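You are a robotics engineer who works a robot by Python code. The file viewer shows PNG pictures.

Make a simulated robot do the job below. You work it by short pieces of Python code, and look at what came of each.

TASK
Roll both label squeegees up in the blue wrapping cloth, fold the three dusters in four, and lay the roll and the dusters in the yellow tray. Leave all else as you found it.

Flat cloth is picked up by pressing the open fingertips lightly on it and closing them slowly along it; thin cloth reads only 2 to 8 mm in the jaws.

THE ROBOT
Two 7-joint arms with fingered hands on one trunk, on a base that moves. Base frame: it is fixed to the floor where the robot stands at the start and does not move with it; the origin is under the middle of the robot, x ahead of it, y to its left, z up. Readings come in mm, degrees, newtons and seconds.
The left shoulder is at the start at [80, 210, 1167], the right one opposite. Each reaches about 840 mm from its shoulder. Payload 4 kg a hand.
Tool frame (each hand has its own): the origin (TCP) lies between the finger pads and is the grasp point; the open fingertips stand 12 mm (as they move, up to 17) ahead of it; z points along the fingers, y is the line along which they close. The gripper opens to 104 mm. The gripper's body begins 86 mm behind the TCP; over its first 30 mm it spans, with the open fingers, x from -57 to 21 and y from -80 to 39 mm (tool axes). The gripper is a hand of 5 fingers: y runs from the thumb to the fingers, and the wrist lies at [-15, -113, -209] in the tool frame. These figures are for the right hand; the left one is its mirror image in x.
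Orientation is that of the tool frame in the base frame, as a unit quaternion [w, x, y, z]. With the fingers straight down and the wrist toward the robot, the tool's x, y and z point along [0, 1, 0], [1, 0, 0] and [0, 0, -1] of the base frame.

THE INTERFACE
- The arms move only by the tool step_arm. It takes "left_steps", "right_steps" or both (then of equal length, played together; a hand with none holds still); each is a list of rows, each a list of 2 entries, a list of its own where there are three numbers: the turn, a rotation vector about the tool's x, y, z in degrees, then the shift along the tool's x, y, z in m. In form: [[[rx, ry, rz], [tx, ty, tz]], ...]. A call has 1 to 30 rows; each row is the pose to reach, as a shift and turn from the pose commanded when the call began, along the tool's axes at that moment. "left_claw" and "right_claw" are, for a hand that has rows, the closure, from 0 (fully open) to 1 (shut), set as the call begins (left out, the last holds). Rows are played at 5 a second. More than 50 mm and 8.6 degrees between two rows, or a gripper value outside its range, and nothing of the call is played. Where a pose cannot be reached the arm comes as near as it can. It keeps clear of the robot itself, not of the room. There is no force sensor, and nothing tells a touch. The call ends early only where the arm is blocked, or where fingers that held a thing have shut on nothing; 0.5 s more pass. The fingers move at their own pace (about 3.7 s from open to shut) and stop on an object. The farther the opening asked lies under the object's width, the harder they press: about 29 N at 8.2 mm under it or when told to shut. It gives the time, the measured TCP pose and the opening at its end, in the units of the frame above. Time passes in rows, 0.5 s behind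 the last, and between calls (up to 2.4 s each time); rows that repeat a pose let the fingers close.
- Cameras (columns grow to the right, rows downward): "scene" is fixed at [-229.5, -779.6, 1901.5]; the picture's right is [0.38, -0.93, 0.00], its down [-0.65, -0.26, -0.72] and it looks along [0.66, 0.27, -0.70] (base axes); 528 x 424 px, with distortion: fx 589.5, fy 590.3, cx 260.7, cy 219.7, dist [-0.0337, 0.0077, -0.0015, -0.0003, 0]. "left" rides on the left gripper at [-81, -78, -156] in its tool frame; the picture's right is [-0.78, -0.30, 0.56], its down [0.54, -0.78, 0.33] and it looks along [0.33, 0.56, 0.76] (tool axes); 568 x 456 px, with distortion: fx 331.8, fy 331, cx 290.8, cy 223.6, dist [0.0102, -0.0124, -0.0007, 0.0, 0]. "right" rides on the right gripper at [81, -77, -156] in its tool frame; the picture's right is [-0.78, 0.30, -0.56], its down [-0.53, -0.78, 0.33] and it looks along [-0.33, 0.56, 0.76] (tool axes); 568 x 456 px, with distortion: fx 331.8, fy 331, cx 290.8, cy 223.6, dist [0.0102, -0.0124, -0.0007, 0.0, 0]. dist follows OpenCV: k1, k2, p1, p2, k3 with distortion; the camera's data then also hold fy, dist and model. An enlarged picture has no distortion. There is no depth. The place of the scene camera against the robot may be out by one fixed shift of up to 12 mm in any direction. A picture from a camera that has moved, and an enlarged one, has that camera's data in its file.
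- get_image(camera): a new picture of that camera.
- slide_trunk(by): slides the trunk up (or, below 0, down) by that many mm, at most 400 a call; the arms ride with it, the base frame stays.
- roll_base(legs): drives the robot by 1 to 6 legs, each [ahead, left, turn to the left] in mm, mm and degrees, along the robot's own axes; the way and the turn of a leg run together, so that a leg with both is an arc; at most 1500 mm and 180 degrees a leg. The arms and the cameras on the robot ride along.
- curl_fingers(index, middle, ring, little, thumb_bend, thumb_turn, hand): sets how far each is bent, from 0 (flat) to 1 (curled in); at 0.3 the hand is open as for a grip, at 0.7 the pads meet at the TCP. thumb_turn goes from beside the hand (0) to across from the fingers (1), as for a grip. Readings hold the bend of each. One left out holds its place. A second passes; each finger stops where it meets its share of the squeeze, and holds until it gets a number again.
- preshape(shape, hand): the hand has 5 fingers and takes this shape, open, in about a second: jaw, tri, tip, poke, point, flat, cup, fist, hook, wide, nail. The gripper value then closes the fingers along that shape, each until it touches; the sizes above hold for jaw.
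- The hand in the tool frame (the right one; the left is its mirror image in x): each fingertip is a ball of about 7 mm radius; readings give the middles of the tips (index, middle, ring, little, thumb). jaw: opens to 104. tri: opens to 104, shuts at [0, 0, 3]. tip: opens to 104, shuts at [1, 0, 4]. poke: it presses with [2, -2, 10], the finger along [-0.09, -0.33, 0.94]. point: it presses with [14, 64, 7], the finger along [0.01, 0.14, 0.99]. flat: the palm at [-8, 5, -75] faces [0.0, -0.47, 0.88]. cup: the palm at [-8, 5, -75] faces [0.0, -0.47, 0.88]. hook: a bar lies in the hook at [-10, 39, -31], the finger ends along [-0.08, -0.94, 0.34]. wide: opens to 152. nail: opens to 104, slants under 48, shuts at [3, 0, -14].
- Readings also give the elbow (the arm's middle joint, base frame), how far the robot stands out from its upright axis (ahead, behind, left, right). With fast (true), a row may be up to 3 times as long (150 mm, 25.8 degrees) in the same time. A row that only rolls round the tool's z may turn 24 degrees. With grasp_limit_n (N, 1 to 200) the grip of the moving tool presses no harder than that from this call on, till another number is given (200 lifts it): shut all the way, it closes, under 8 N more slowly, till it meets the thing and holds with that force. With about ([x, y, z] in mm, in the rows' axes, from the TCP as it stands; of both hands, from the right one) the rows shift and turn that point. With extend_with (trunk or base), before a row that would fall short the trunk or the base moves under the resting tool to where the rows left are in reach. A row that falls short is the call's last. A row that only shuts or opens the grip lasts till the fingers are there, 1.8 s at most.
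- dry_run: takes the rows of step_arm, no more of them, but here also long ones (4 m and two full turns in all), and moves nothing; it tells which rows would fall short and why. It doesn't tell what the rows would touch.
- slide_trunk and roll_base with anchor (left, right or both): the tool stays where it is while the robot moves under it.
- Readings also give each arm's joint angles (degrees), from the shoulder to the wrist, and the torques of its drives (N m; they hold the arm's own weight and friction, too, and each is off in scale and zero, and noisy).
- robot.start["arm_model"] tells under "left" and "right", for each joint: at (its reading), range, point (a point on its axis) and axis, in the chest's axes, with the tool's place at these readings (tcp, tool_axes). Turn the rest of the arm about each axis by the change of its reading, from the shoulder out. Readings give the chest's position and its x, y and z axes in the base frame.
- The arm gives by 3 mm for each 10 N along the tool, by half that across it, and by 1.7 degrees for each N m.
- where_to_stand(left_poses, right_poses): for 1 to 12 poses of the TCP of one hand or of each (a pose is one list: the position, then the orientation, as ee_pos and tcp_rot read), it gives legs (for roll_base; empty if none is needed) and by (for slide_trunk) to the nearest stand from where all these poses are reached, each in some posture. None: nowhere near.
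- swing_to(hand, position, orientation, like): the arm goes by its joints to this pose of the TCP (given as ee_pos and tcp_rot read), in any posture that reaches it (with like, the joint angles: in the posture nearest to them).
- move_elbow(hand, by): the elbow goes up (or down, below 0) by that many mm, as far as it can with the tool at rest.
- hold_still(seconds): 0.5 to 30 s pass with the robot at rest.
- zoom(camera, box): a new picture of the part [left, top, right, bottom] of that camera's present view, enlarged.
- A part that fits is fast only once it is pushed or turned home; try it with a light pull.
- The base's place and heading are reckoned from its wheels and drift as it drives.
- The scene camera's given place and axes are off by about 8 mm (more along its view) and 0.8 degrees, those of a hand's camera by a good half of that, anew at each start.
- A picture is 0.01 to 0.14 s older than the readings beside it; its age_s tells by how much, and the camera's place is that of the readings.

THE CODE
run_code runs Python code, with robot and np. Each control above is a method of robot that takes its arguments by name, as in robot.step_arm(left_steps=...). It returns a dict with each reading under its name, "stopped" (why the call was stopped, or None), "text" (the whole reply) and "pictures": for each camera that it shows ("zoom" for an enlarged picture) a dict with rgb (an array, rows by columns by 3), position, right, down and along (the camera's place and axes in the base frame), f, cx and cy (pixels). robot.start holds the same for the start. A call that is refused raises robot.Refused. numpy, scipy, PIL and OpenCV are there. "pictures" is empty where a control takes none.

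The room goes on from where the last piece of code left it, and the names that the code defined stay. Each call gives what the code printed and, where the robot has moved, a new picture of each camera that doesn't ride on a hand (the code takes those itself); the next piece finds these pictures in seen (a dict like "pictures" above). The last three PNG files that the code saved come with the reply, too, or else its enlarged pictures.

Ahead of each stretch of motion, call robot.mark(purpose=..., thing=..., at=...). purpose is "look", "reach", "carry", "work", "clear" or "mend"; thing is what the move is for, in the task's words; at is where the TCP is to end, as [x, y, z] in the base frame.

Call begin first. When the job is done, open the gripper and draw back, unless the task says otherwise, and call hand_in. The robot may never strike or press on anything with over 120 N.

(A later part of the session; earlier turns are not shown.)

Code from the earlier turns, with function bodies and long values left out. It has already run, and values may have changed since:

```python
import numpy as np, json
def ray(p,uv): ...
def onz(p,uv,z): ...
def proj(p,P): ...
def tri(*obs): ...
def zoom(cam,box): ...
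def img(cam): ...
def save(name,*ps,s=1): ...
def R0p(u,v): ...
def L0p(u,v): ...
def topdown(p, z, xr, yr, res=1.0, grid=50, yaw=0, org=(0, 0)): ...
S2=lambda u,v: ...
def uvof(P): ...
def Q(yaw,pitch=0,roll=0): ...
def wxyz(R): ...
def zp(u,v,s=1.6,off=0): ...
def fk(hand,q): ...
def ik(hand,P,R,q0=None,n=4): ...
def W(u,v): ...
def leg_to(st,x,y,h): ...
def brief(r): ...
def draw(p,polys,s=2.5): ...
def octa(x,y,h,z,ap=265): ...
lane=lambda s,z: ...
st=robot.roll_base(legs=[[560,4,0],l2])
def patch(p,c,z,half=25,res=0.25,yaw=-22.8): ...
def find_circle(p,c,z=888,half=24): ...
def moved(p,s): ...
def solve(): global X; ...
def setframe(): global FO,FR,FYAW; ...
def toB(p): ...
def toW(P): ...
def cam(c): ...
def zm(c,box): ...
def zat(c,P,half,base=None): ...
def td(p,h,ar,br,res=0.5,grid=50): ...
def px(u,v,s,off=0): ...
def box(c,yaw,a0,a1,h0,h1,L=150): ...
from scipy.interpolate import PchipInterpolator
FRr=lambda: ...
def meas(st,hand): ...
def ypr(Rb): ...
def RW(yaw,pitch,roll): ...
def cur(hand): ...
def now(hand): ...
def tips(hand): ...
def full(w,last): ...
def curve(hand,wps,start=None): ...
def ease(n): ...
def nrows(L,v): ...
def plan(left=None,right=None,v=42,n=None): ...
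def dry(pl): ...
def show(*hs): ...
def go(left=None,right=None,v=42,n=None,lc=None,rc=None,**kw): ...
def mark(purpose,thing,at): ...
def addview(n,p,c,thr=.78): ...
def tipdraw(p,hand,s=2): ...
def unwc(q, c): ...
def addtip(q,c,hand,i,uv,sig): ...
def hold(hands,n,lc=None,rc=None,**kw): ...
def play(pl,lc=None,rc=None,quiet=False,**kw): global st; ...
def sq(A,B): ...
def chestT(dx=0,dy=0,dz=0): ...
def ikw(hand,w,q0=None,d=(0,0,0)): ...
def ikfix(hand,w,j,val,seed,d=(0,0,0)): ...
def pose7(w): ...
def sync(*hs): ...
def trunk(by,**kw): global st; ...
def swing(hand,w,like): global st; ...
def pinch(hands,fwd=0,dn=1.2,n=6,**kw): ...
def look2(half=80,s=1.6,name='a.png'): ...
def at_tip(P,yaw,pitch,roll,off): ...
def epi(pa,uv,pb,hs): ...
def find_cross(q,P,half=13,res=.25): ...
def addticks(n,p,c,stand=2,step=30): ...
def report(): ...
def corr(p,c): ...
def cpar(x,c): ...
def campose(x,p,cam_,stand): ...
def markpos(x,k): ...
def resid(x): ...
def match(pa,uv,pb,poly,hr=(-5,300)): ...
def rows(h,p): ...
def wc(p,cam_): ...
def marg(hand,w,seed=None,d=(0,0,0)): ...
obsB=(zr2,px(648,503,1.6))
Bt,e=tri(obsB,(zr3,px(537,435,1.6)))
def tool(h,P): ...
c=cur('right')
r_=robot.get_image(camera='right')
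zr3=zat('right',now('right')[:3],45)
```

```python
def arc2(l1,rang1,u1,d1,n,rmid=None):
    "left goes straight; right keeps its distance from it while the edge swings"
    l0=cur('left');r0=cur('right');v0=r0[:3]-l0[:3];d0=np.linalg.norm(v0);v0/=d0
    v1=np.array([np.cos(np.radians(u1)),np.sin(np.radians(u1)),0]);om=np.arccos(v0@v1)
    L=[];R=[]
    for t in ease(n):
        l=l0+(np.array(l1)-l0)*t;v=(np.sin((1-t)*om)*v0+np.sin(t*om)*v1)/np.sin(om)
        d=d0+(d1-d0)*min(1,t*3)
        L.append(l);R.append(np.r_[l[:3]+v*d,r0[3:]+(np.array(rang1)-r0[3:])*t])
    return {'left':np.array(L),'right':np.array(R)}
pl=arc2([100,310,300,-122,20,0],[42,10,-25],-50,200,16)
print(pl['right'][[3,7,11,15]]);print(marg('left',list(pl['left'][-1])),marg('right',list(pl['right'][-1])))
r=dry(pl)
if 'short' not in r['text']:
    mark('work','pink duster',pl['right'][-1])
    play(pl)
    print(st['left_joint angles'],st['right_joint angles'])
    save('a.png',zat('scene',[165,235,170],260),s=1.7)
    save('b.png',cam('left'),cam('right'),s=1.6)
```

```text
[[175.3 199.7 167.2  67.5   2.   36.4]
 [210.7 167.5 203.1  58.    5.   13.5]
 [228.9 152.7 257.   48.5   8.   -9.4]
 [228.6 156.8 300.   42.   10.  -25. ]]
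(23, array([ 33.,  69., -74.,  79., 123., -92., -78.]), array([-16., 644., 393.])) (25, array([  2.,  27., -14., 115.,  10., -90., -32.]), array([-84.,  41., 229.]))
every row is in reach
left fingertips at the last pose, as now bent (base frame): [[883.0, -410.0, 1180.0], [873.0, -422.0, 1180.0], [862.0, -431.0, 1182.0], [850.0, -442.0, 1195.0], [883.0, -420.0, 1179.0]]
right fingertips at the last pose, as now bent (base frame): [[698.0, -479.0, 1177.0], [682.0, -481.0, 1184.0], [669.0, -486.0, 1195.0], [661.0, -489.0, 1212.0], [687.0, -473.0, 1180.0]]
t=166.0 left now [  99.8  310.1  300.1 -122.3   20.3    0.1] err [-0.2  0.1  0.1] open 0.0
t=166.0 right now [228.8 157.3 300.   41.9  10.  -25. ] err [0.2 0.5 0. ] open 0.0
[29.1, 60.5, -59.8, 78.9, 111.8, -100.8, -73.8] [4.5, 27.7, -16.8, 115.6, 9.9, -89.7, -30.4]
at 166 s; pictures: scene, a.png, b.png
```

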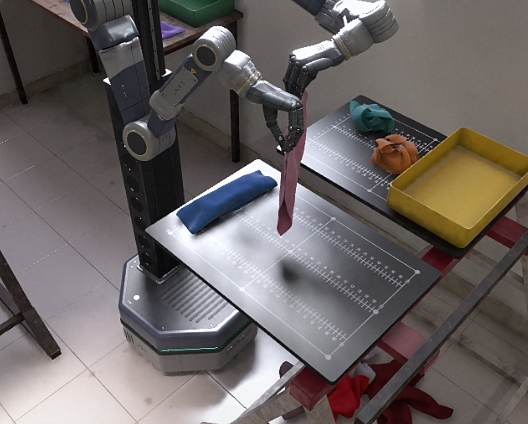

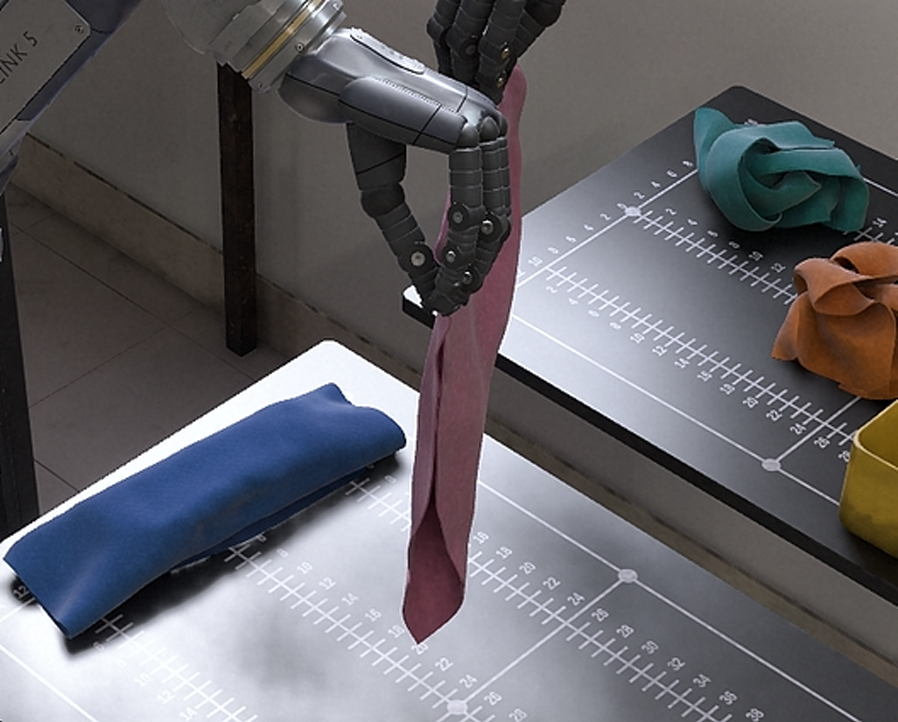

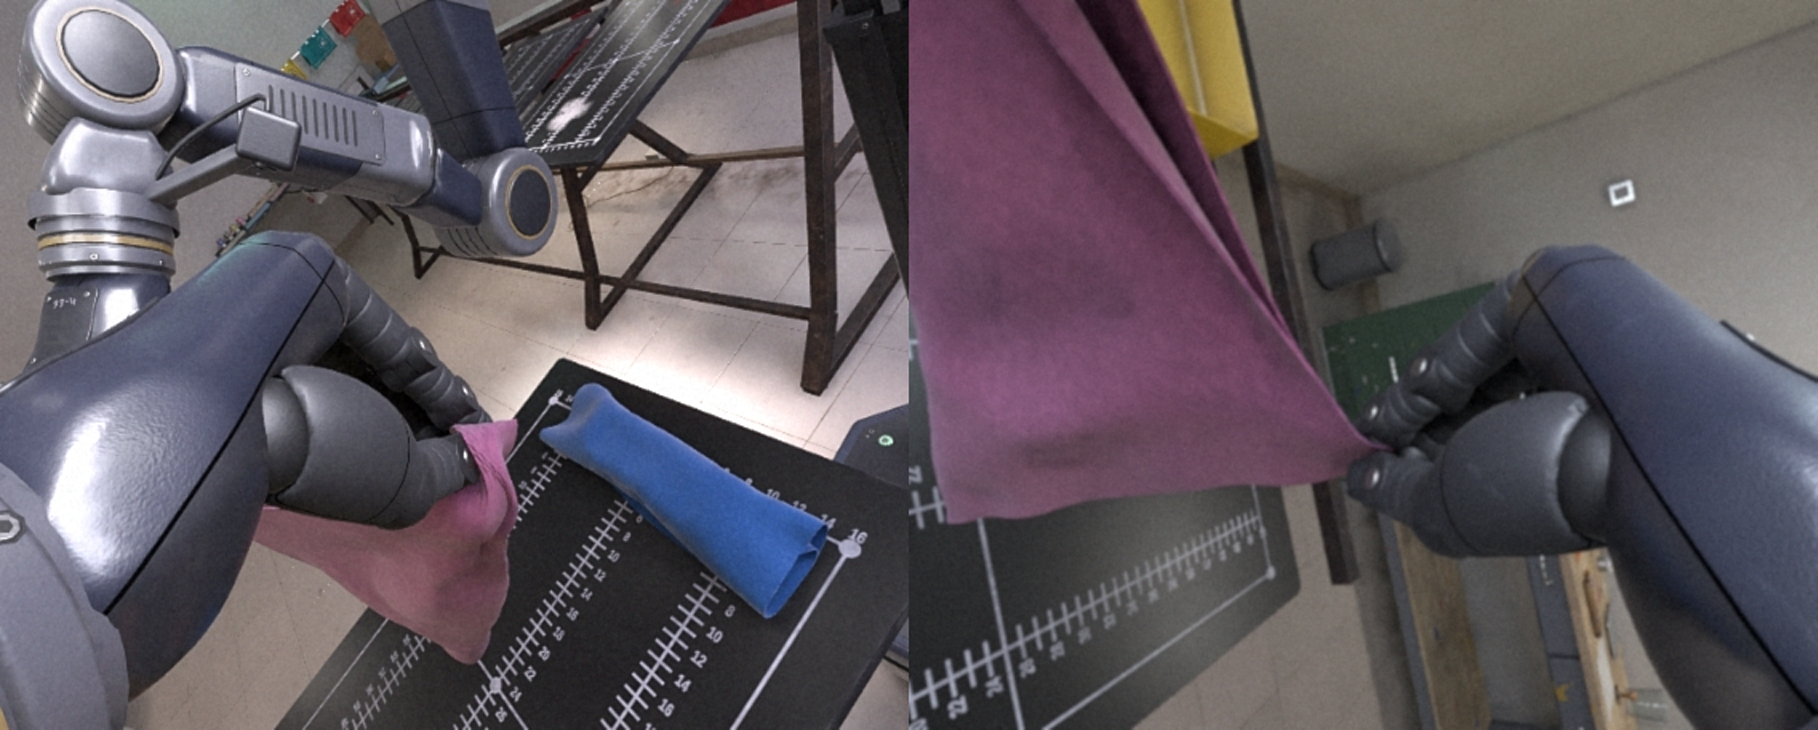

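```python
z1=zat('scene',now('right')[:3]-[0,0,30],60);z2=zat('right',now('right')[:3],35)
save('a.png',z1,z2,s=1.7)
print(st['right_fingertips'],st['right_bend'])
```

```text
[[5.7, 3.9, 3.9], [-10.6, -1.7, 2.8], [-28.3, 0.0, 0.1], [-42.8, 1.2, -12.2], [-0.3, -5.1, 2.9]] [0.68, 0.72, 0.72, 0.72, 0.7, 1.0]
at 166 s; pictures: a.png
```

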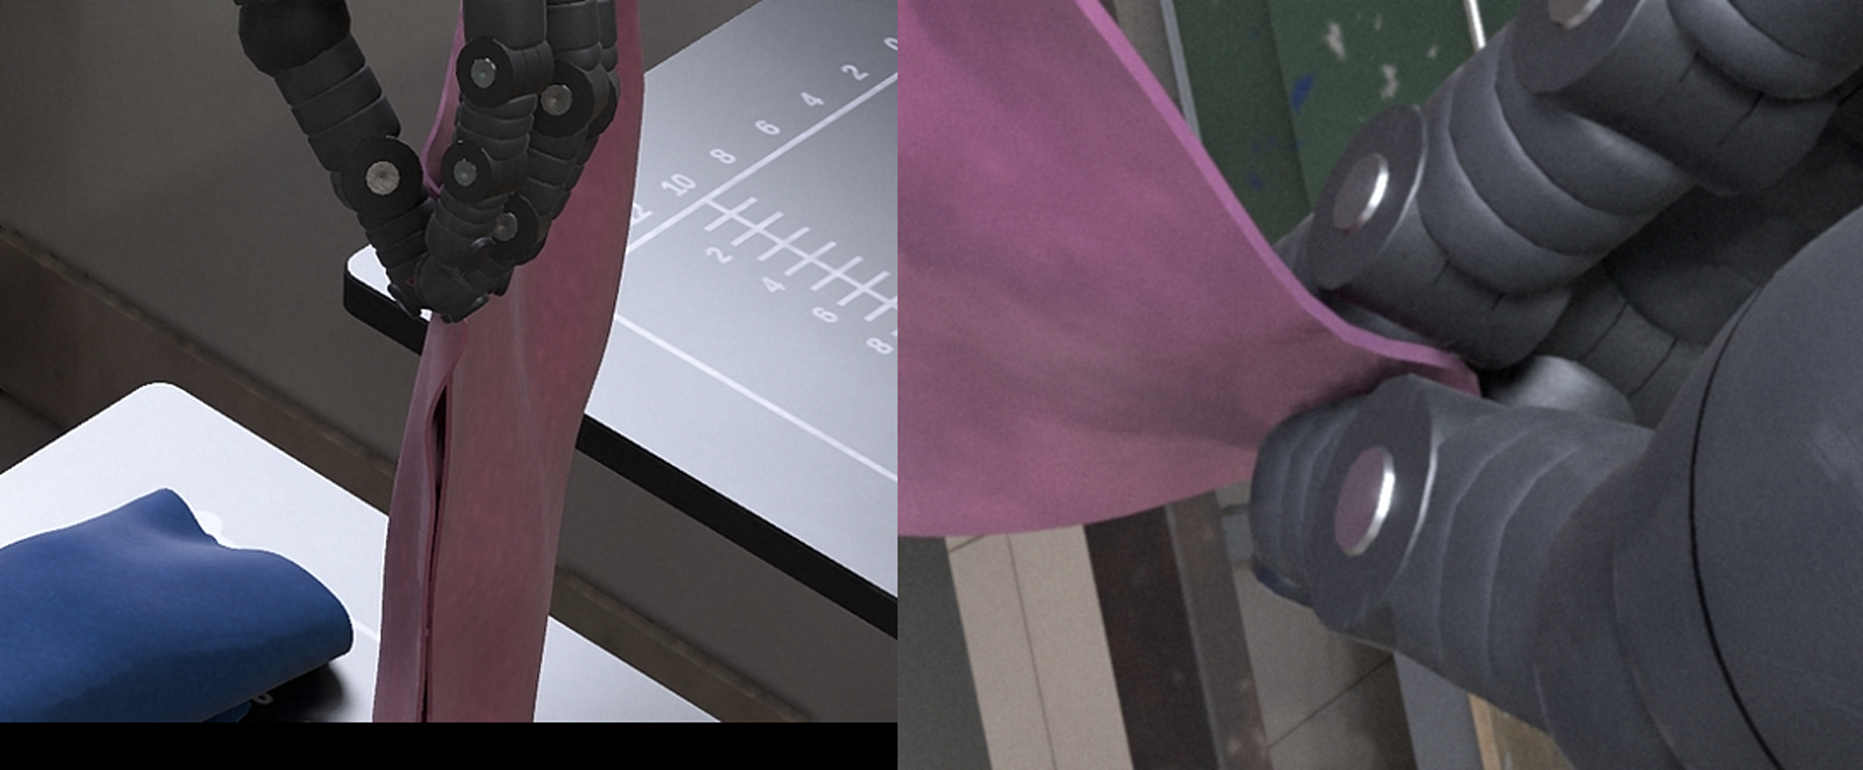

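```python
mark('mend','pink duster',cur('right'))
st=robot.curl_fingers(index=0.55,middle=0.78,hand='right')
print(st['right_bend'],st['right_fingertips'])
z1=zat('scene',[165,235,170],260);z2=zat('right',now('right')[:3],50)
save('a.png',z1,z2,s=1.7)
```

```text
[0.54, 0.71, 0.72, 0.72, 0.72, 1.0] [[5.4, 19.6, 8.1], [-10.8, 5.2, 1.9], [-28.3, 0.0, 0.1], [-42.8, 1.2, -12.2], [1.3, 6.2, -0.7]]
at 168 s; pictures: scene, a.png
```

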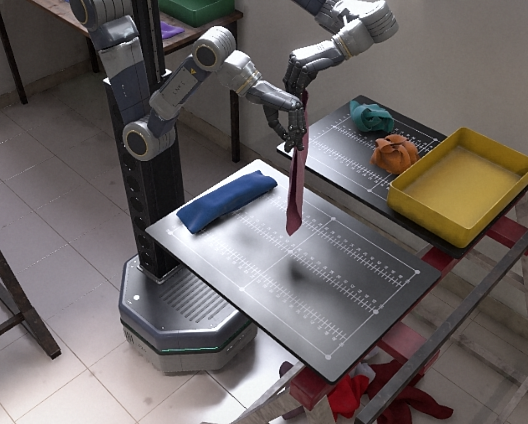

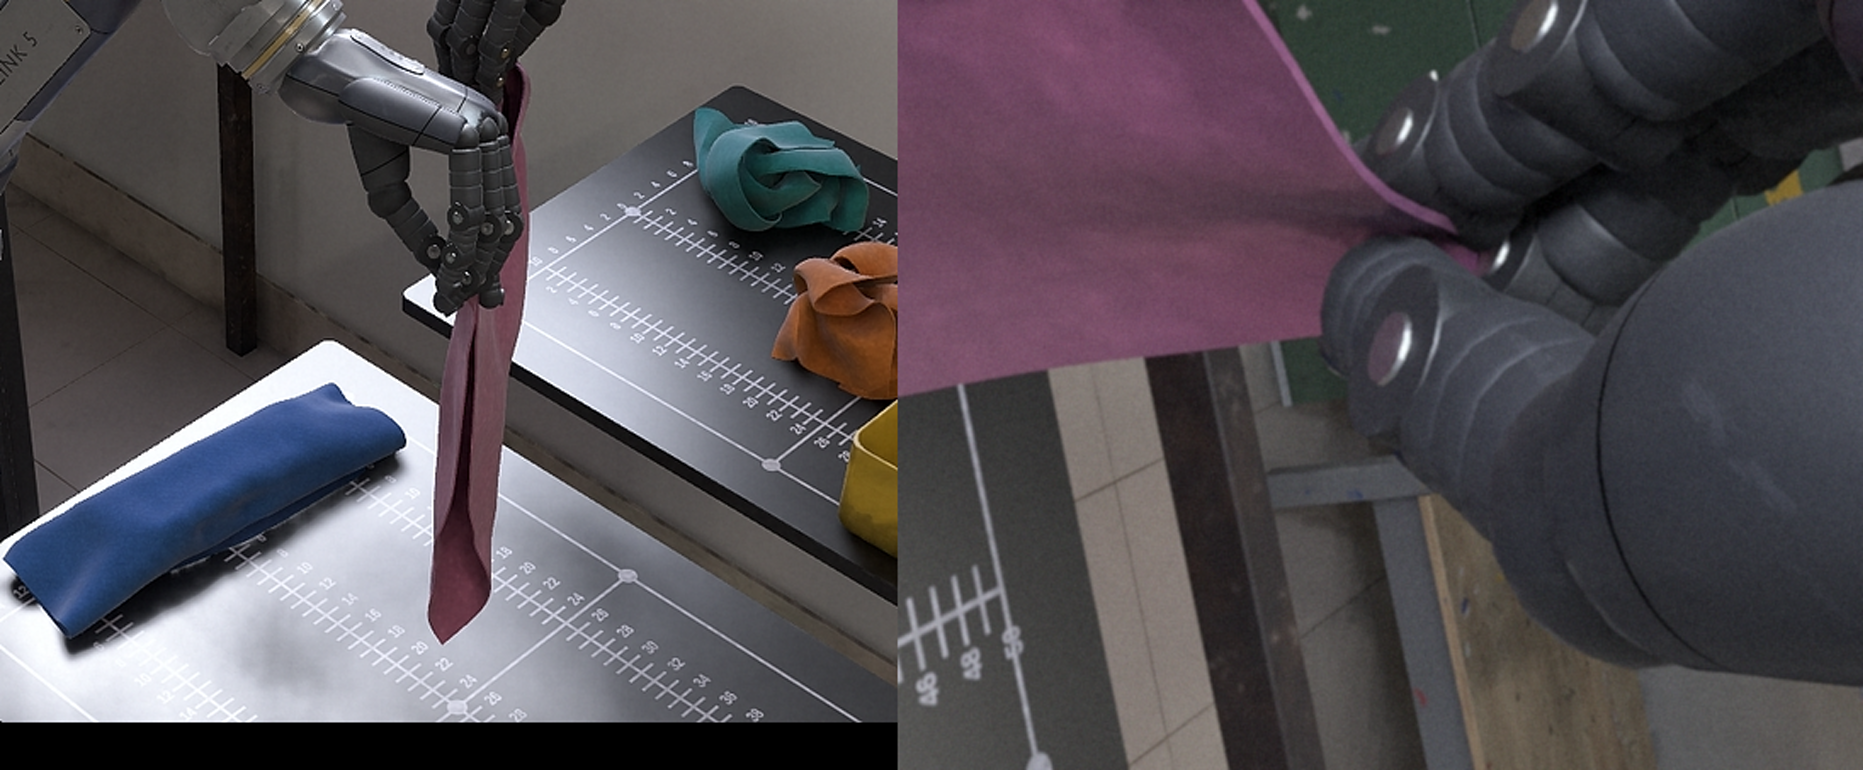

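```python
z1=zat('scene',now('right')[:3]-[0,0,20],60);z2=zat('right',now('right')[:3],120)
save('a.png',z1,z2,s=1.7)
z3=zat('left',[165,235,200],150)
save('b.png',z3,cam('right'),s=1.6)
```

```text
at 173 s; pictures: a.png, b.png
```

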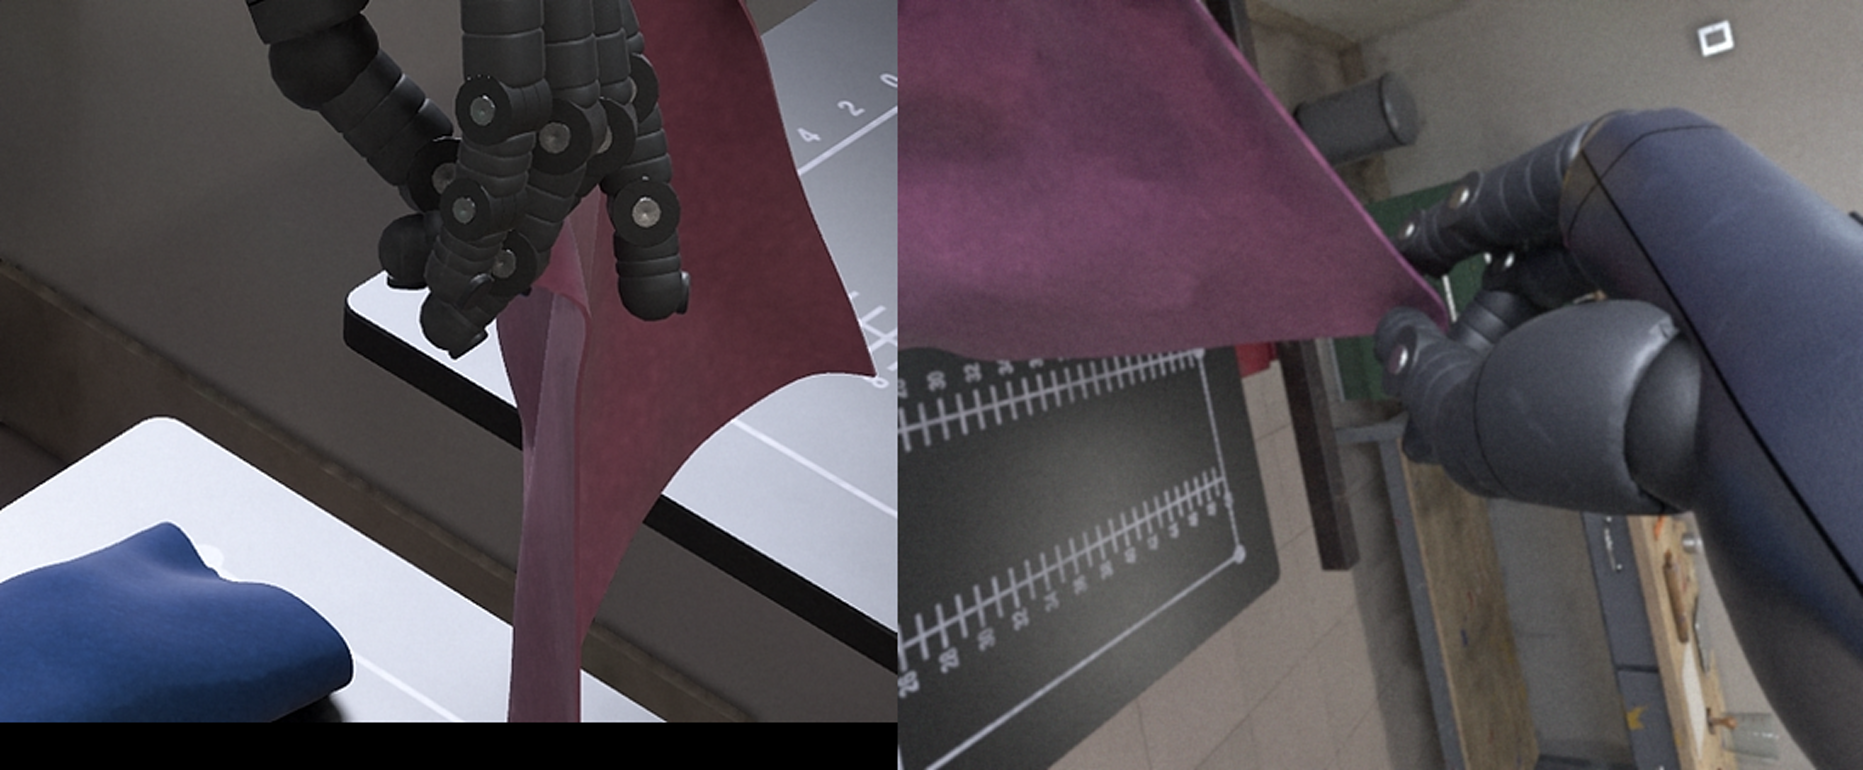

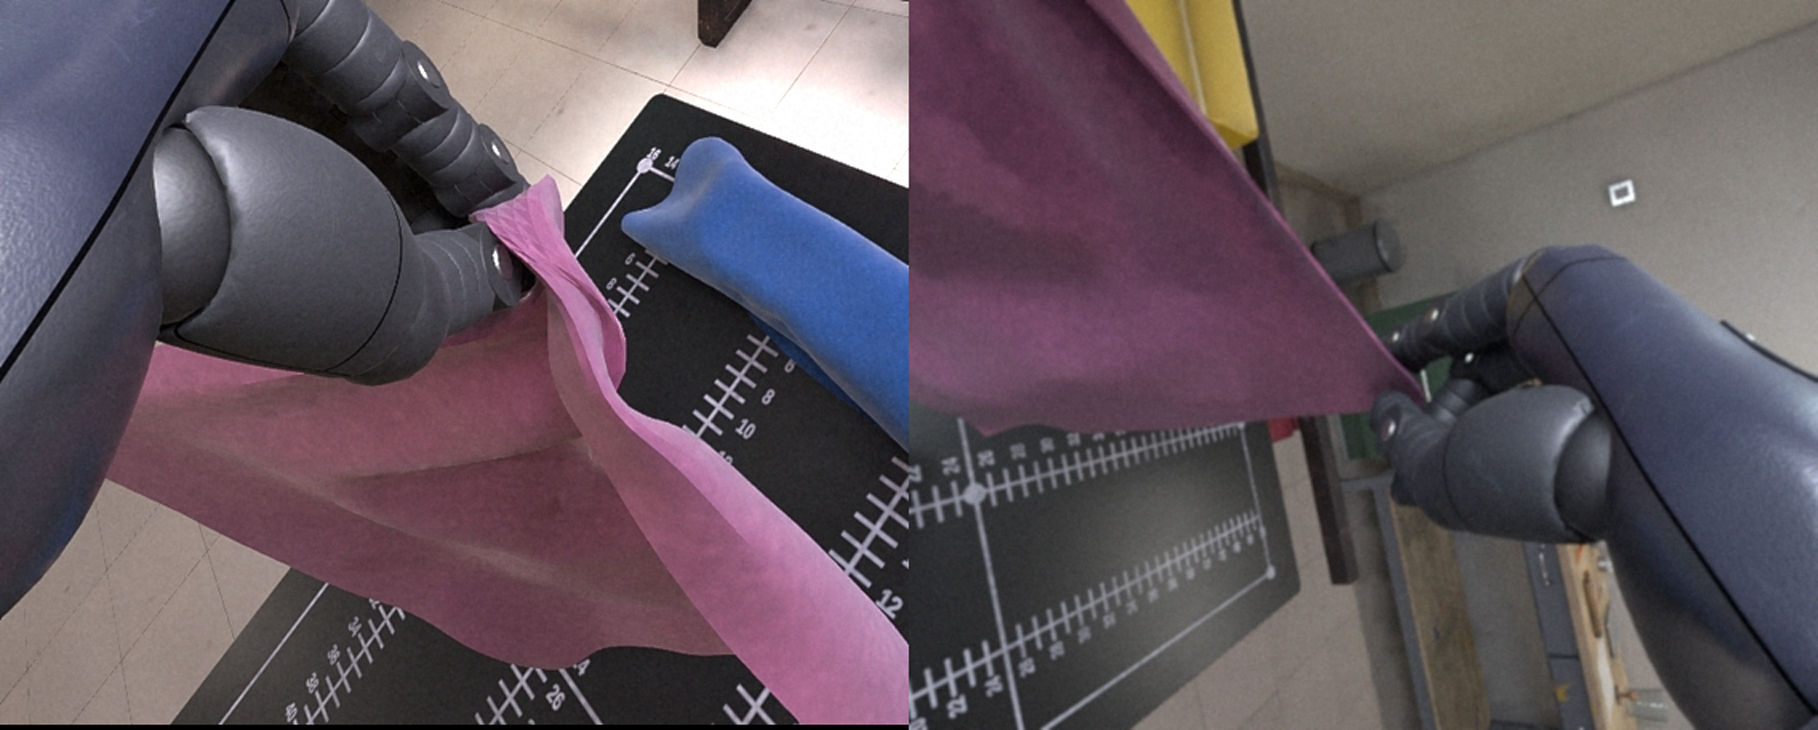

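```python
st=robot.curl_fingers(index=0.78,hand='right')
print(st['time_s'],st['right_bend'],st['right_fingertips'])
z1=zat('scene',[165,235,170],260);z2=zat('right',now('right')[:3],50)
save('a.png',z1,z2,s=1.7)
```

```text
175.4 [0.52, 0.78, 0.72, 0.72, 0.76, 1.0] [[8.6, 25.0, 8.3], [-9.9, -6.8, -10.8], [-28.3, 0.0, 0.1], [-42.8, 1.2, -12.2], [2.8, 14.2, -5.7]]
at 176 s; pictures: scene, a.png
```

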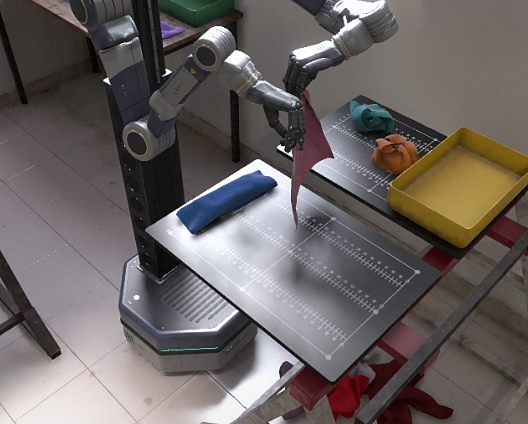

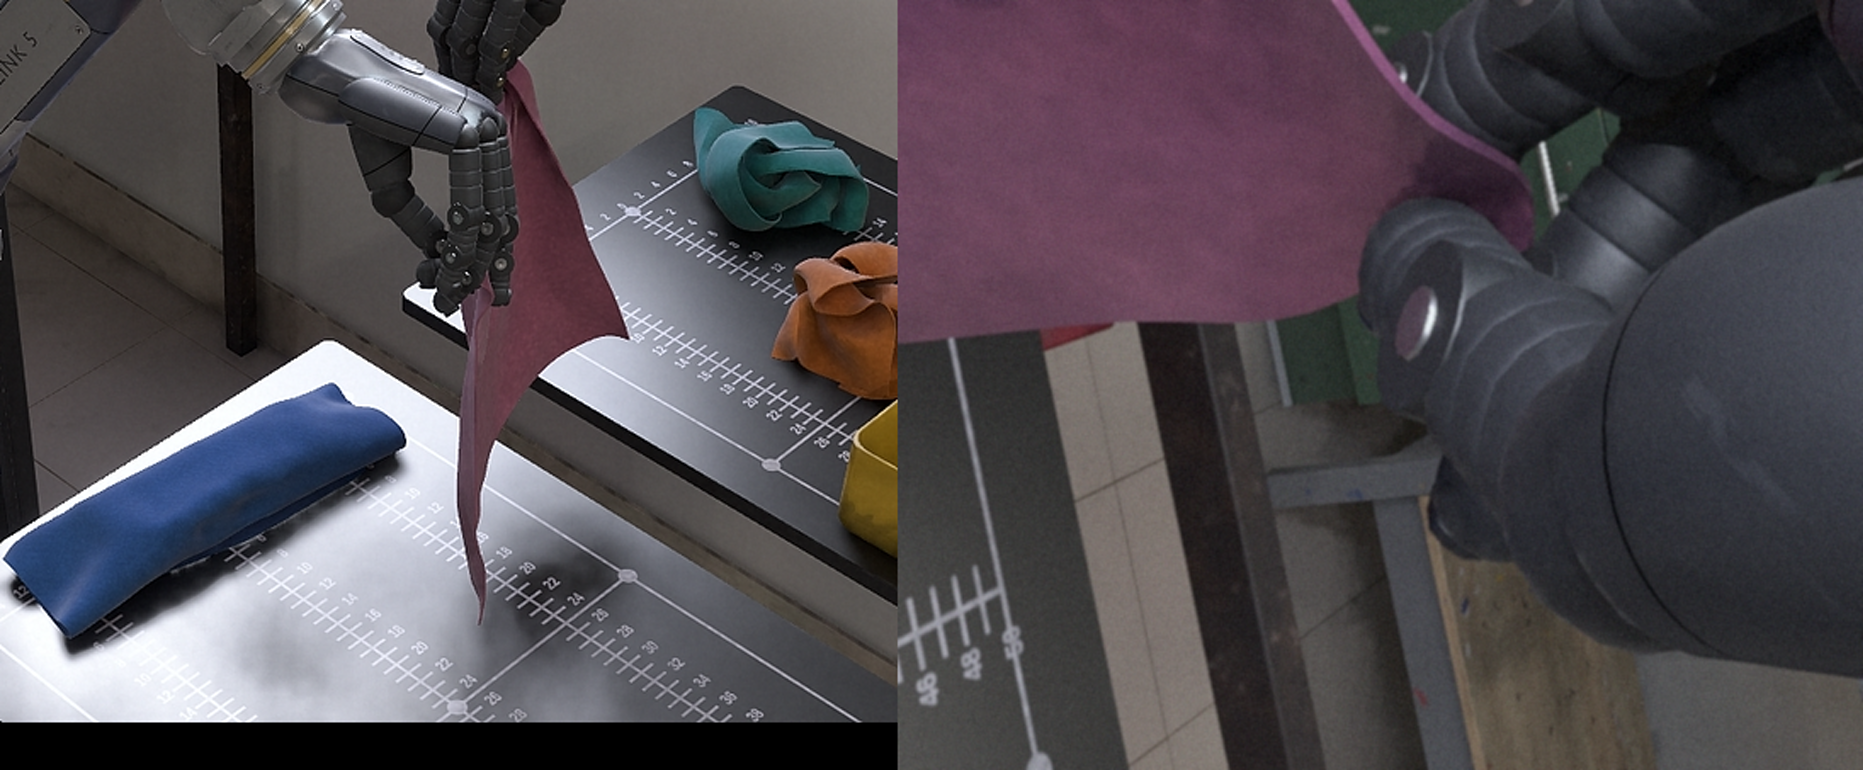

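```python
z1=zat('scene',[165,255,170],200);pl_=cam('left');pr=cam('right')
save('a.png',z1,s=1.7);save('b.png',pl_,pr,s=1.6)
```

```text
at 176 s; pictures: a.png, b.png
```

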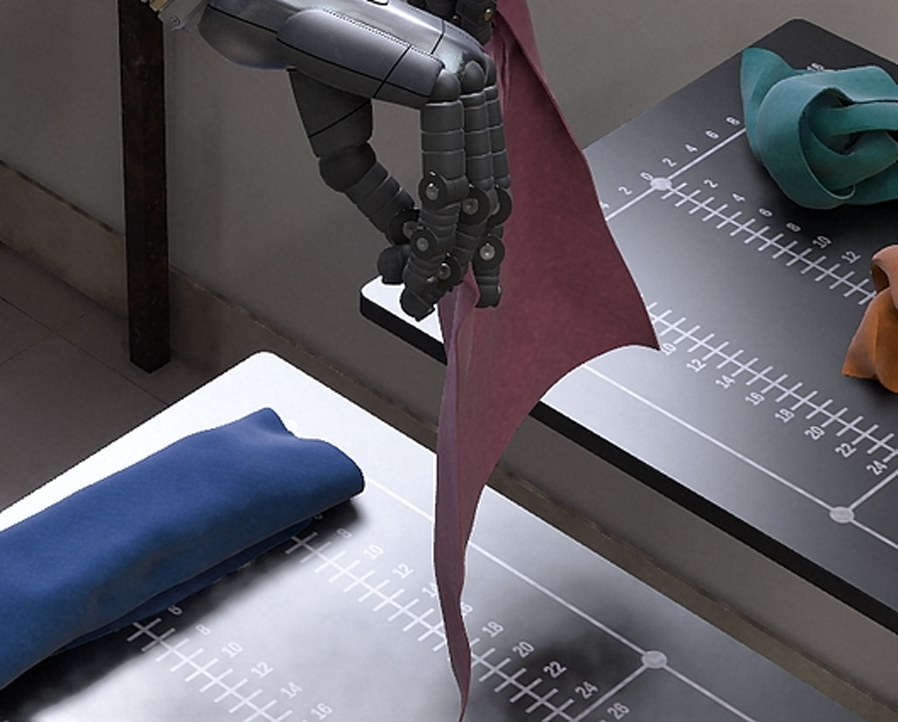

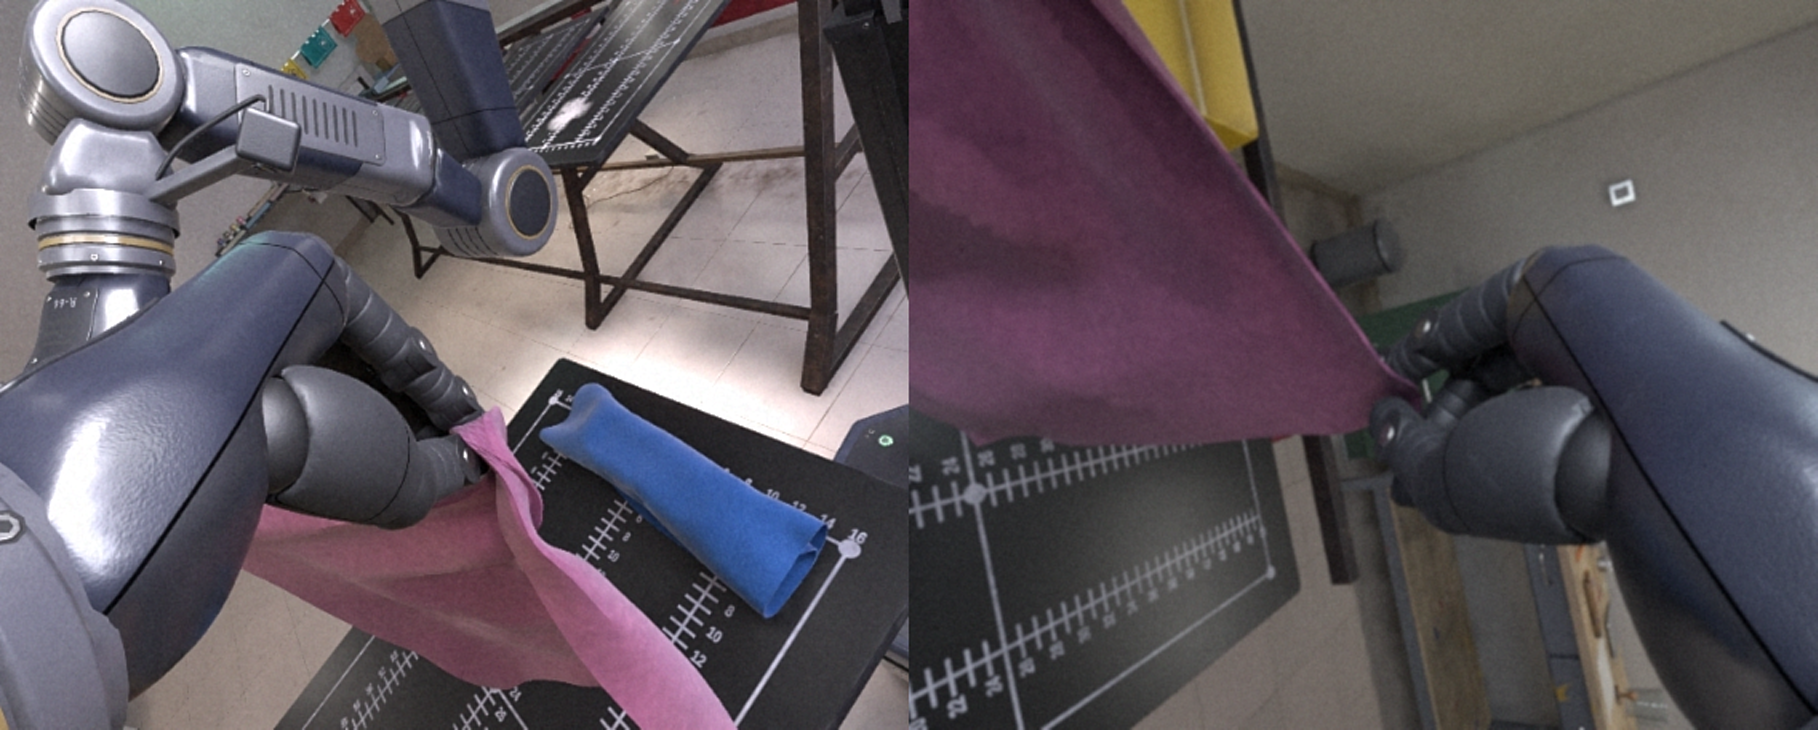

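```python
offR=np.array([4,19,-1.])
def pair(A,u,d,lang,rang,dh=0):
    A=np.array(A,float);B=A+d*np.array([np.cos(np.radians(u)),np.sin(np.radians(u)),0])+[0,0,dh]
    return np.r_[A,lang],at_tip(B,*rang,offR)
Bnow=now('right')[:3]+RW(*now('right')[3:]).apply(offR);print(Bnow,np.linalg.norm(Bnow-now('left')[:3]))
KF=[pair([135,335,285],-15,205,[-126,25,0],[68,10,-20]),
    pair([128,290,225],-13,206,[-128,22,0],[70,10,-20]),
    pair([113,185,105],-12,207,[-130,15,0],[72,10,-18]),
    pair([102,105,35],-12,207,[-130,8,0],[72,10,-15]),
    pair([95,65,19],-12,207,[-130,5,0],[72,10,-15],3)]
ql=None;qr=None
for l,r in KF:
    a_=marg('left',list(l),ql);b_=marg('right',list(r),qr);ql=a_[1];qr=b_[1];print(l,r,'\n  ',a_,'\n  ',b_)
```

```text
[239.  173.4 302. ] 195.45107506155114
[ 135.  335.  285. -126.   25.    0.] [330.9 262.8 282.3  68.   10.  -20. ] 
   (20, array([ 30.,  79., -88.,  61., 141., -95., -97.]), array([  6., 641., 444.])) 
   (39, array([  3.,  48., -20.,  76.,  38., -76., -50.]), array([  7.,  40., 289.]))
[ 128.  290.  225. -128.   22.    0.] [327.3 224.5 222.3  70.   10.  -20. ] 
   (26, array([ 23.,  73., -91.,  60., 135., -89., -99.]), array([ 19., 610., 417.])) 
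   (43, array([  7.,  40., -18.,  76.,  42., -72., -61.]), array([-25.,  26., 263.]))
[ 113.  185.  105. -130.   15.    0.] [314.6 122.7 102.2  72.   10.  -18. ] 
   (38, array([   3.,   64.,  -92.,   46.,  126.,  -76., -103.]), array([ 36., 511., 371.])) 
   (43, array([ 13.,  31.,  -5.,  64.,  47., -72., -90.]), array([-68.,  20., 237.]))
[ 102.  105.   35. -130.    8.    0.] [303.5  42.8  31.9  72.   10.  -15. ] 
   (23, array([ -20.,   60.,  -89.,   25.,  124.,  -69., -106.]), array([ 26., 409., 354.])) 
   (41, array([  18.,   34.,    6.,   47.,   46.,  -74., -109.]), array([-58.,   9., 244.]))
[  95.   65.   19. -130.    5.    0.] [296.5   2.8  18.9  72.   10.  -15. ] 
   (8, array([ -34.,   61.,  -88.,   10.,  128.,  -68., -108.]), array([  7., 349., 357.])) 
   (38, array([  21.,   36.,   12.,   42.,   43.,  -77., -116.]), array([-50.,   0., 250.]))
at 176 s; pictures: none, as the robot has not moved
```

```python
KF=[pair([155,335,280],-15,205,[-126,25,0],[68,10,-20]),
    pair([148,295,225],-13,206,[-128,22,0],[70,10,-20]),
    pair([132,195,108],-12,207,[-130,15,0],[72,10,-18]),
    pair([120,122,38],-12,207,[-128,10,0],[72,10,-15]),
    pair([114,88,18],-12,207,[-126,8,0],[72,10,-15],3)]
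print(marg('left',list(KF[-1][0]),ql))
def pairpath(kfs,n,off=offR,start=None):
    "kfs: [A(3),u,d,dh,lang(3),rang(3)] splined together so that the hands keep their distance"
    l=cur('left');r=cur('right');B=r[:3]+RW(*r[3:]).apply(off);v=B-l[:3]
    P=np.array([np.r_[l[:3],np.degrees(np.arctan2(v[1],v[0])),np.hypot(*v[:2]),v[2],l[3:],r[3:]]]+[np.array(k,float) for k in kfs])
    wt=np.r_[1,1,1,3.6,1,1,[4]*6];s=np.r_[0,np.cumsum(np.linalg.norm(np.diff(P,axis=0)*wt,axis=1))]
    f=PchipInterpolator(s,P,axis=0);Q=f(ease(n)*s[-1])
    L=[];R=[]
    for q in Q:
        B=q[:3]+[q[4]*np.cos(np.radians(q[3])),q[4]*np.sin(np.radians(q[3])),q[5]]
        L.append(np.r_[q[:3],q[6:9]]);R.append(at_tip(B,*q[9:12],off))
    return {'left':np.array(L),'right':np.array(R)}
pl=pairpath([[155,335,285,-15,205,0,-126,25,0,68,10,-20]],10)
r=dry(pl)
if 'short' not in r['text']:
    mark('carry','pink duster',pl['right'][-1])
    play(pl)
    print(st['left_joint angles'],st['right_joint angles'],st['right_bend'])
    save('a.png',zat('scene',[255,315,170],260),s=1.7)
    save('b.png',cam('left'),cam('right'),s=1.6)
```

```text
(10, array([ -28.,   60.,  -85.,   12.,  128.,  -69., -110.]), array([ 13., 373., 350.]))
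every row is in reach
left fingertips at the last pose, as now bent (base frame): [[886.0, -469.0, 1165.0], [875.0, -481.0, 1165.0], [863.0, -490.0, 1167.0], [851.0, -501.0, 1179.0], [885.0, -479.0, 1164.0]]
right fingertips at the last pose, as now bent (base frame): [[769.0, -643.0, 1159.0], [736.0, -629.0, 1178.0], [728.0, -649.0, 1175.0], [721.0, -656.0, 1191.0], [758.0, -635.0, 1171.0]]
t=178.5 left now [ 155.   335.9  285.4 -125.9   25.    -0.2] err [-0.   0.9  0.4] open 0.0
t=178.5 right now [351.5 263.4 282.5  68.   10.1 -20.1] err [0.6 0.6 0.2] open 2.9
[22.0, 64.9, -56.9, 55.5, 113.7, -109.5, -89.3] [-0.7, 50.3, -14.9, 71.4, 36.5, -74.9, -53.1] [0.53, 0.78, 0.72, 0.72, 0.76, 1.0]
at 179 s; pictures: scene, a.png, b.png
```

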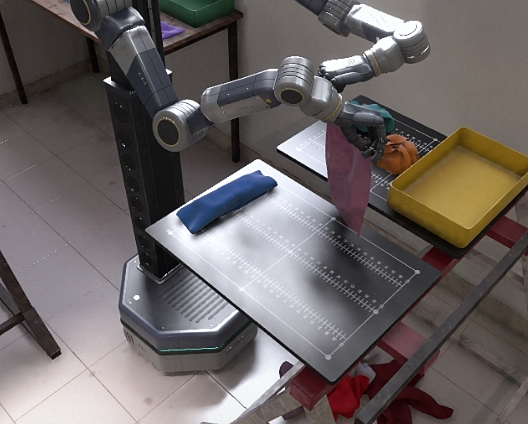

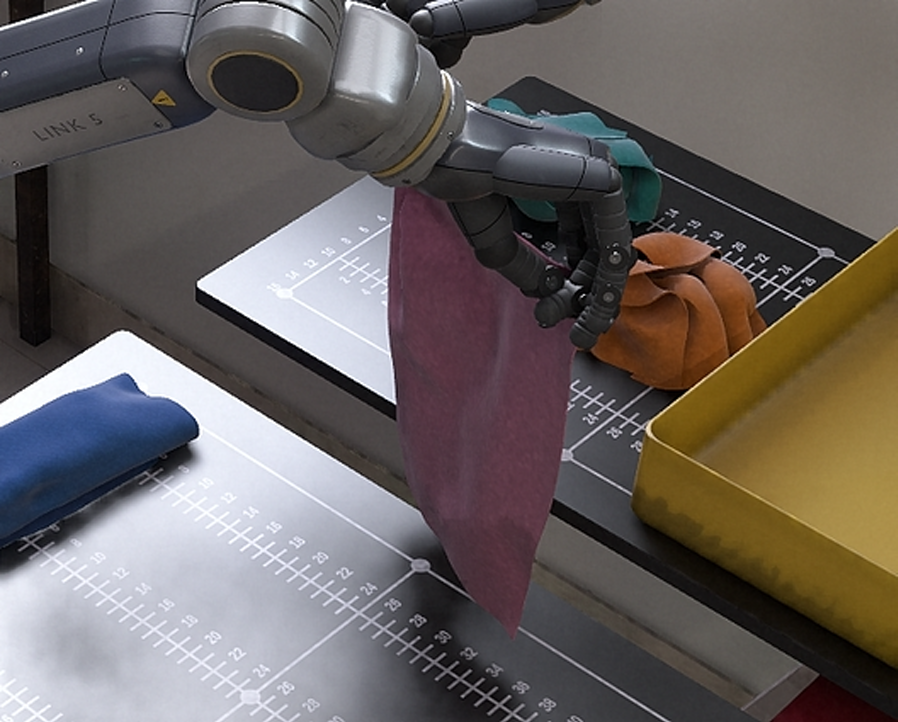

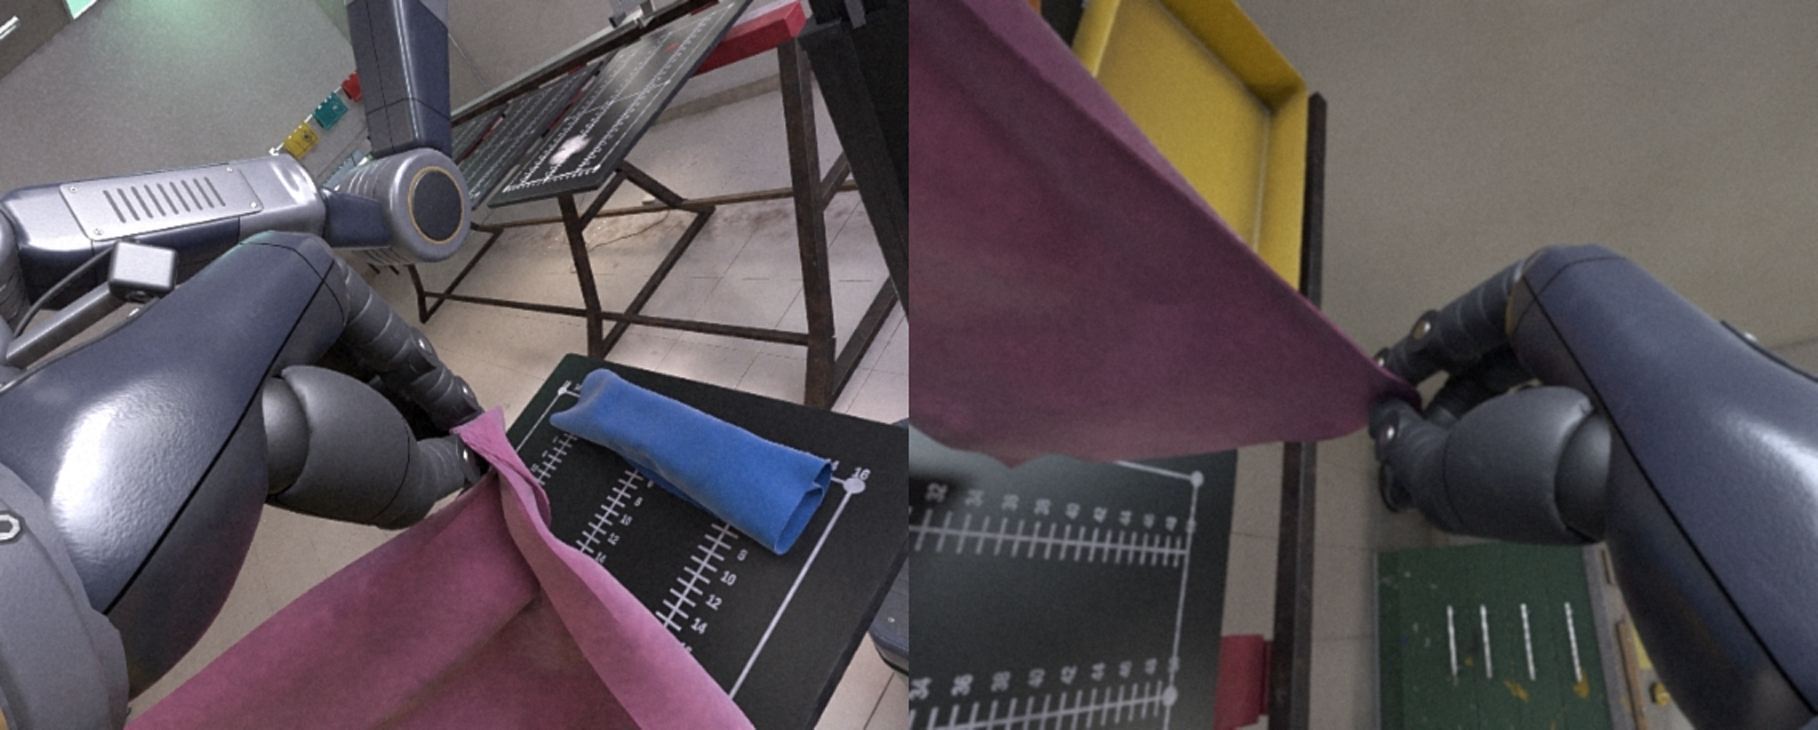

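```python
pl=pairpath([[148,290,228,-13,206,0,-128,22,0,70,10,-20],[132,185,108,-12,207,0,-130,15,0,72,10,-18]],11)
r=dry(pl)
if 'short' not in r['text']:
    mark('work','pink duster',pl['right'][-1])
    play(pl)
    save('a.png',zat('scene',[245,225,60],260),s=1.7)
    save('b.png',cam('left'),cam('right'),s=1.6)
```

```text
every row is in reach
left fingertips at the last pose, as now bent (base frame): [[756.0, -394.0, 987.0], [744.0, -404.0, 988.0], [731.0, -412.0, 990.0], [717.0, -420.0, 1003.0], [754.0, -403.0, 987.0]]
right fingertips at the last pose, as now bent (base frame): [[646.0, -574.0, 982.0], [611.0, -562.0, 1000.0], [605.0, -583.0, 997.0], [599.0, -591.0, 1013.0], [634.0, -567.0, 993.0]]
t=182.2 left now [ 131.6  184.3  108.1 -129.9   14.9    0. ] err [-0.4 -0.7  0.1] open 0.0
t=182.2 right now [333.7 121.9 105.   72.3   9.8 -17.9] err [ 0.1 -0.8 -0.2] open 2.7
at 182 s; pictures: scene, a.png, b.png
```

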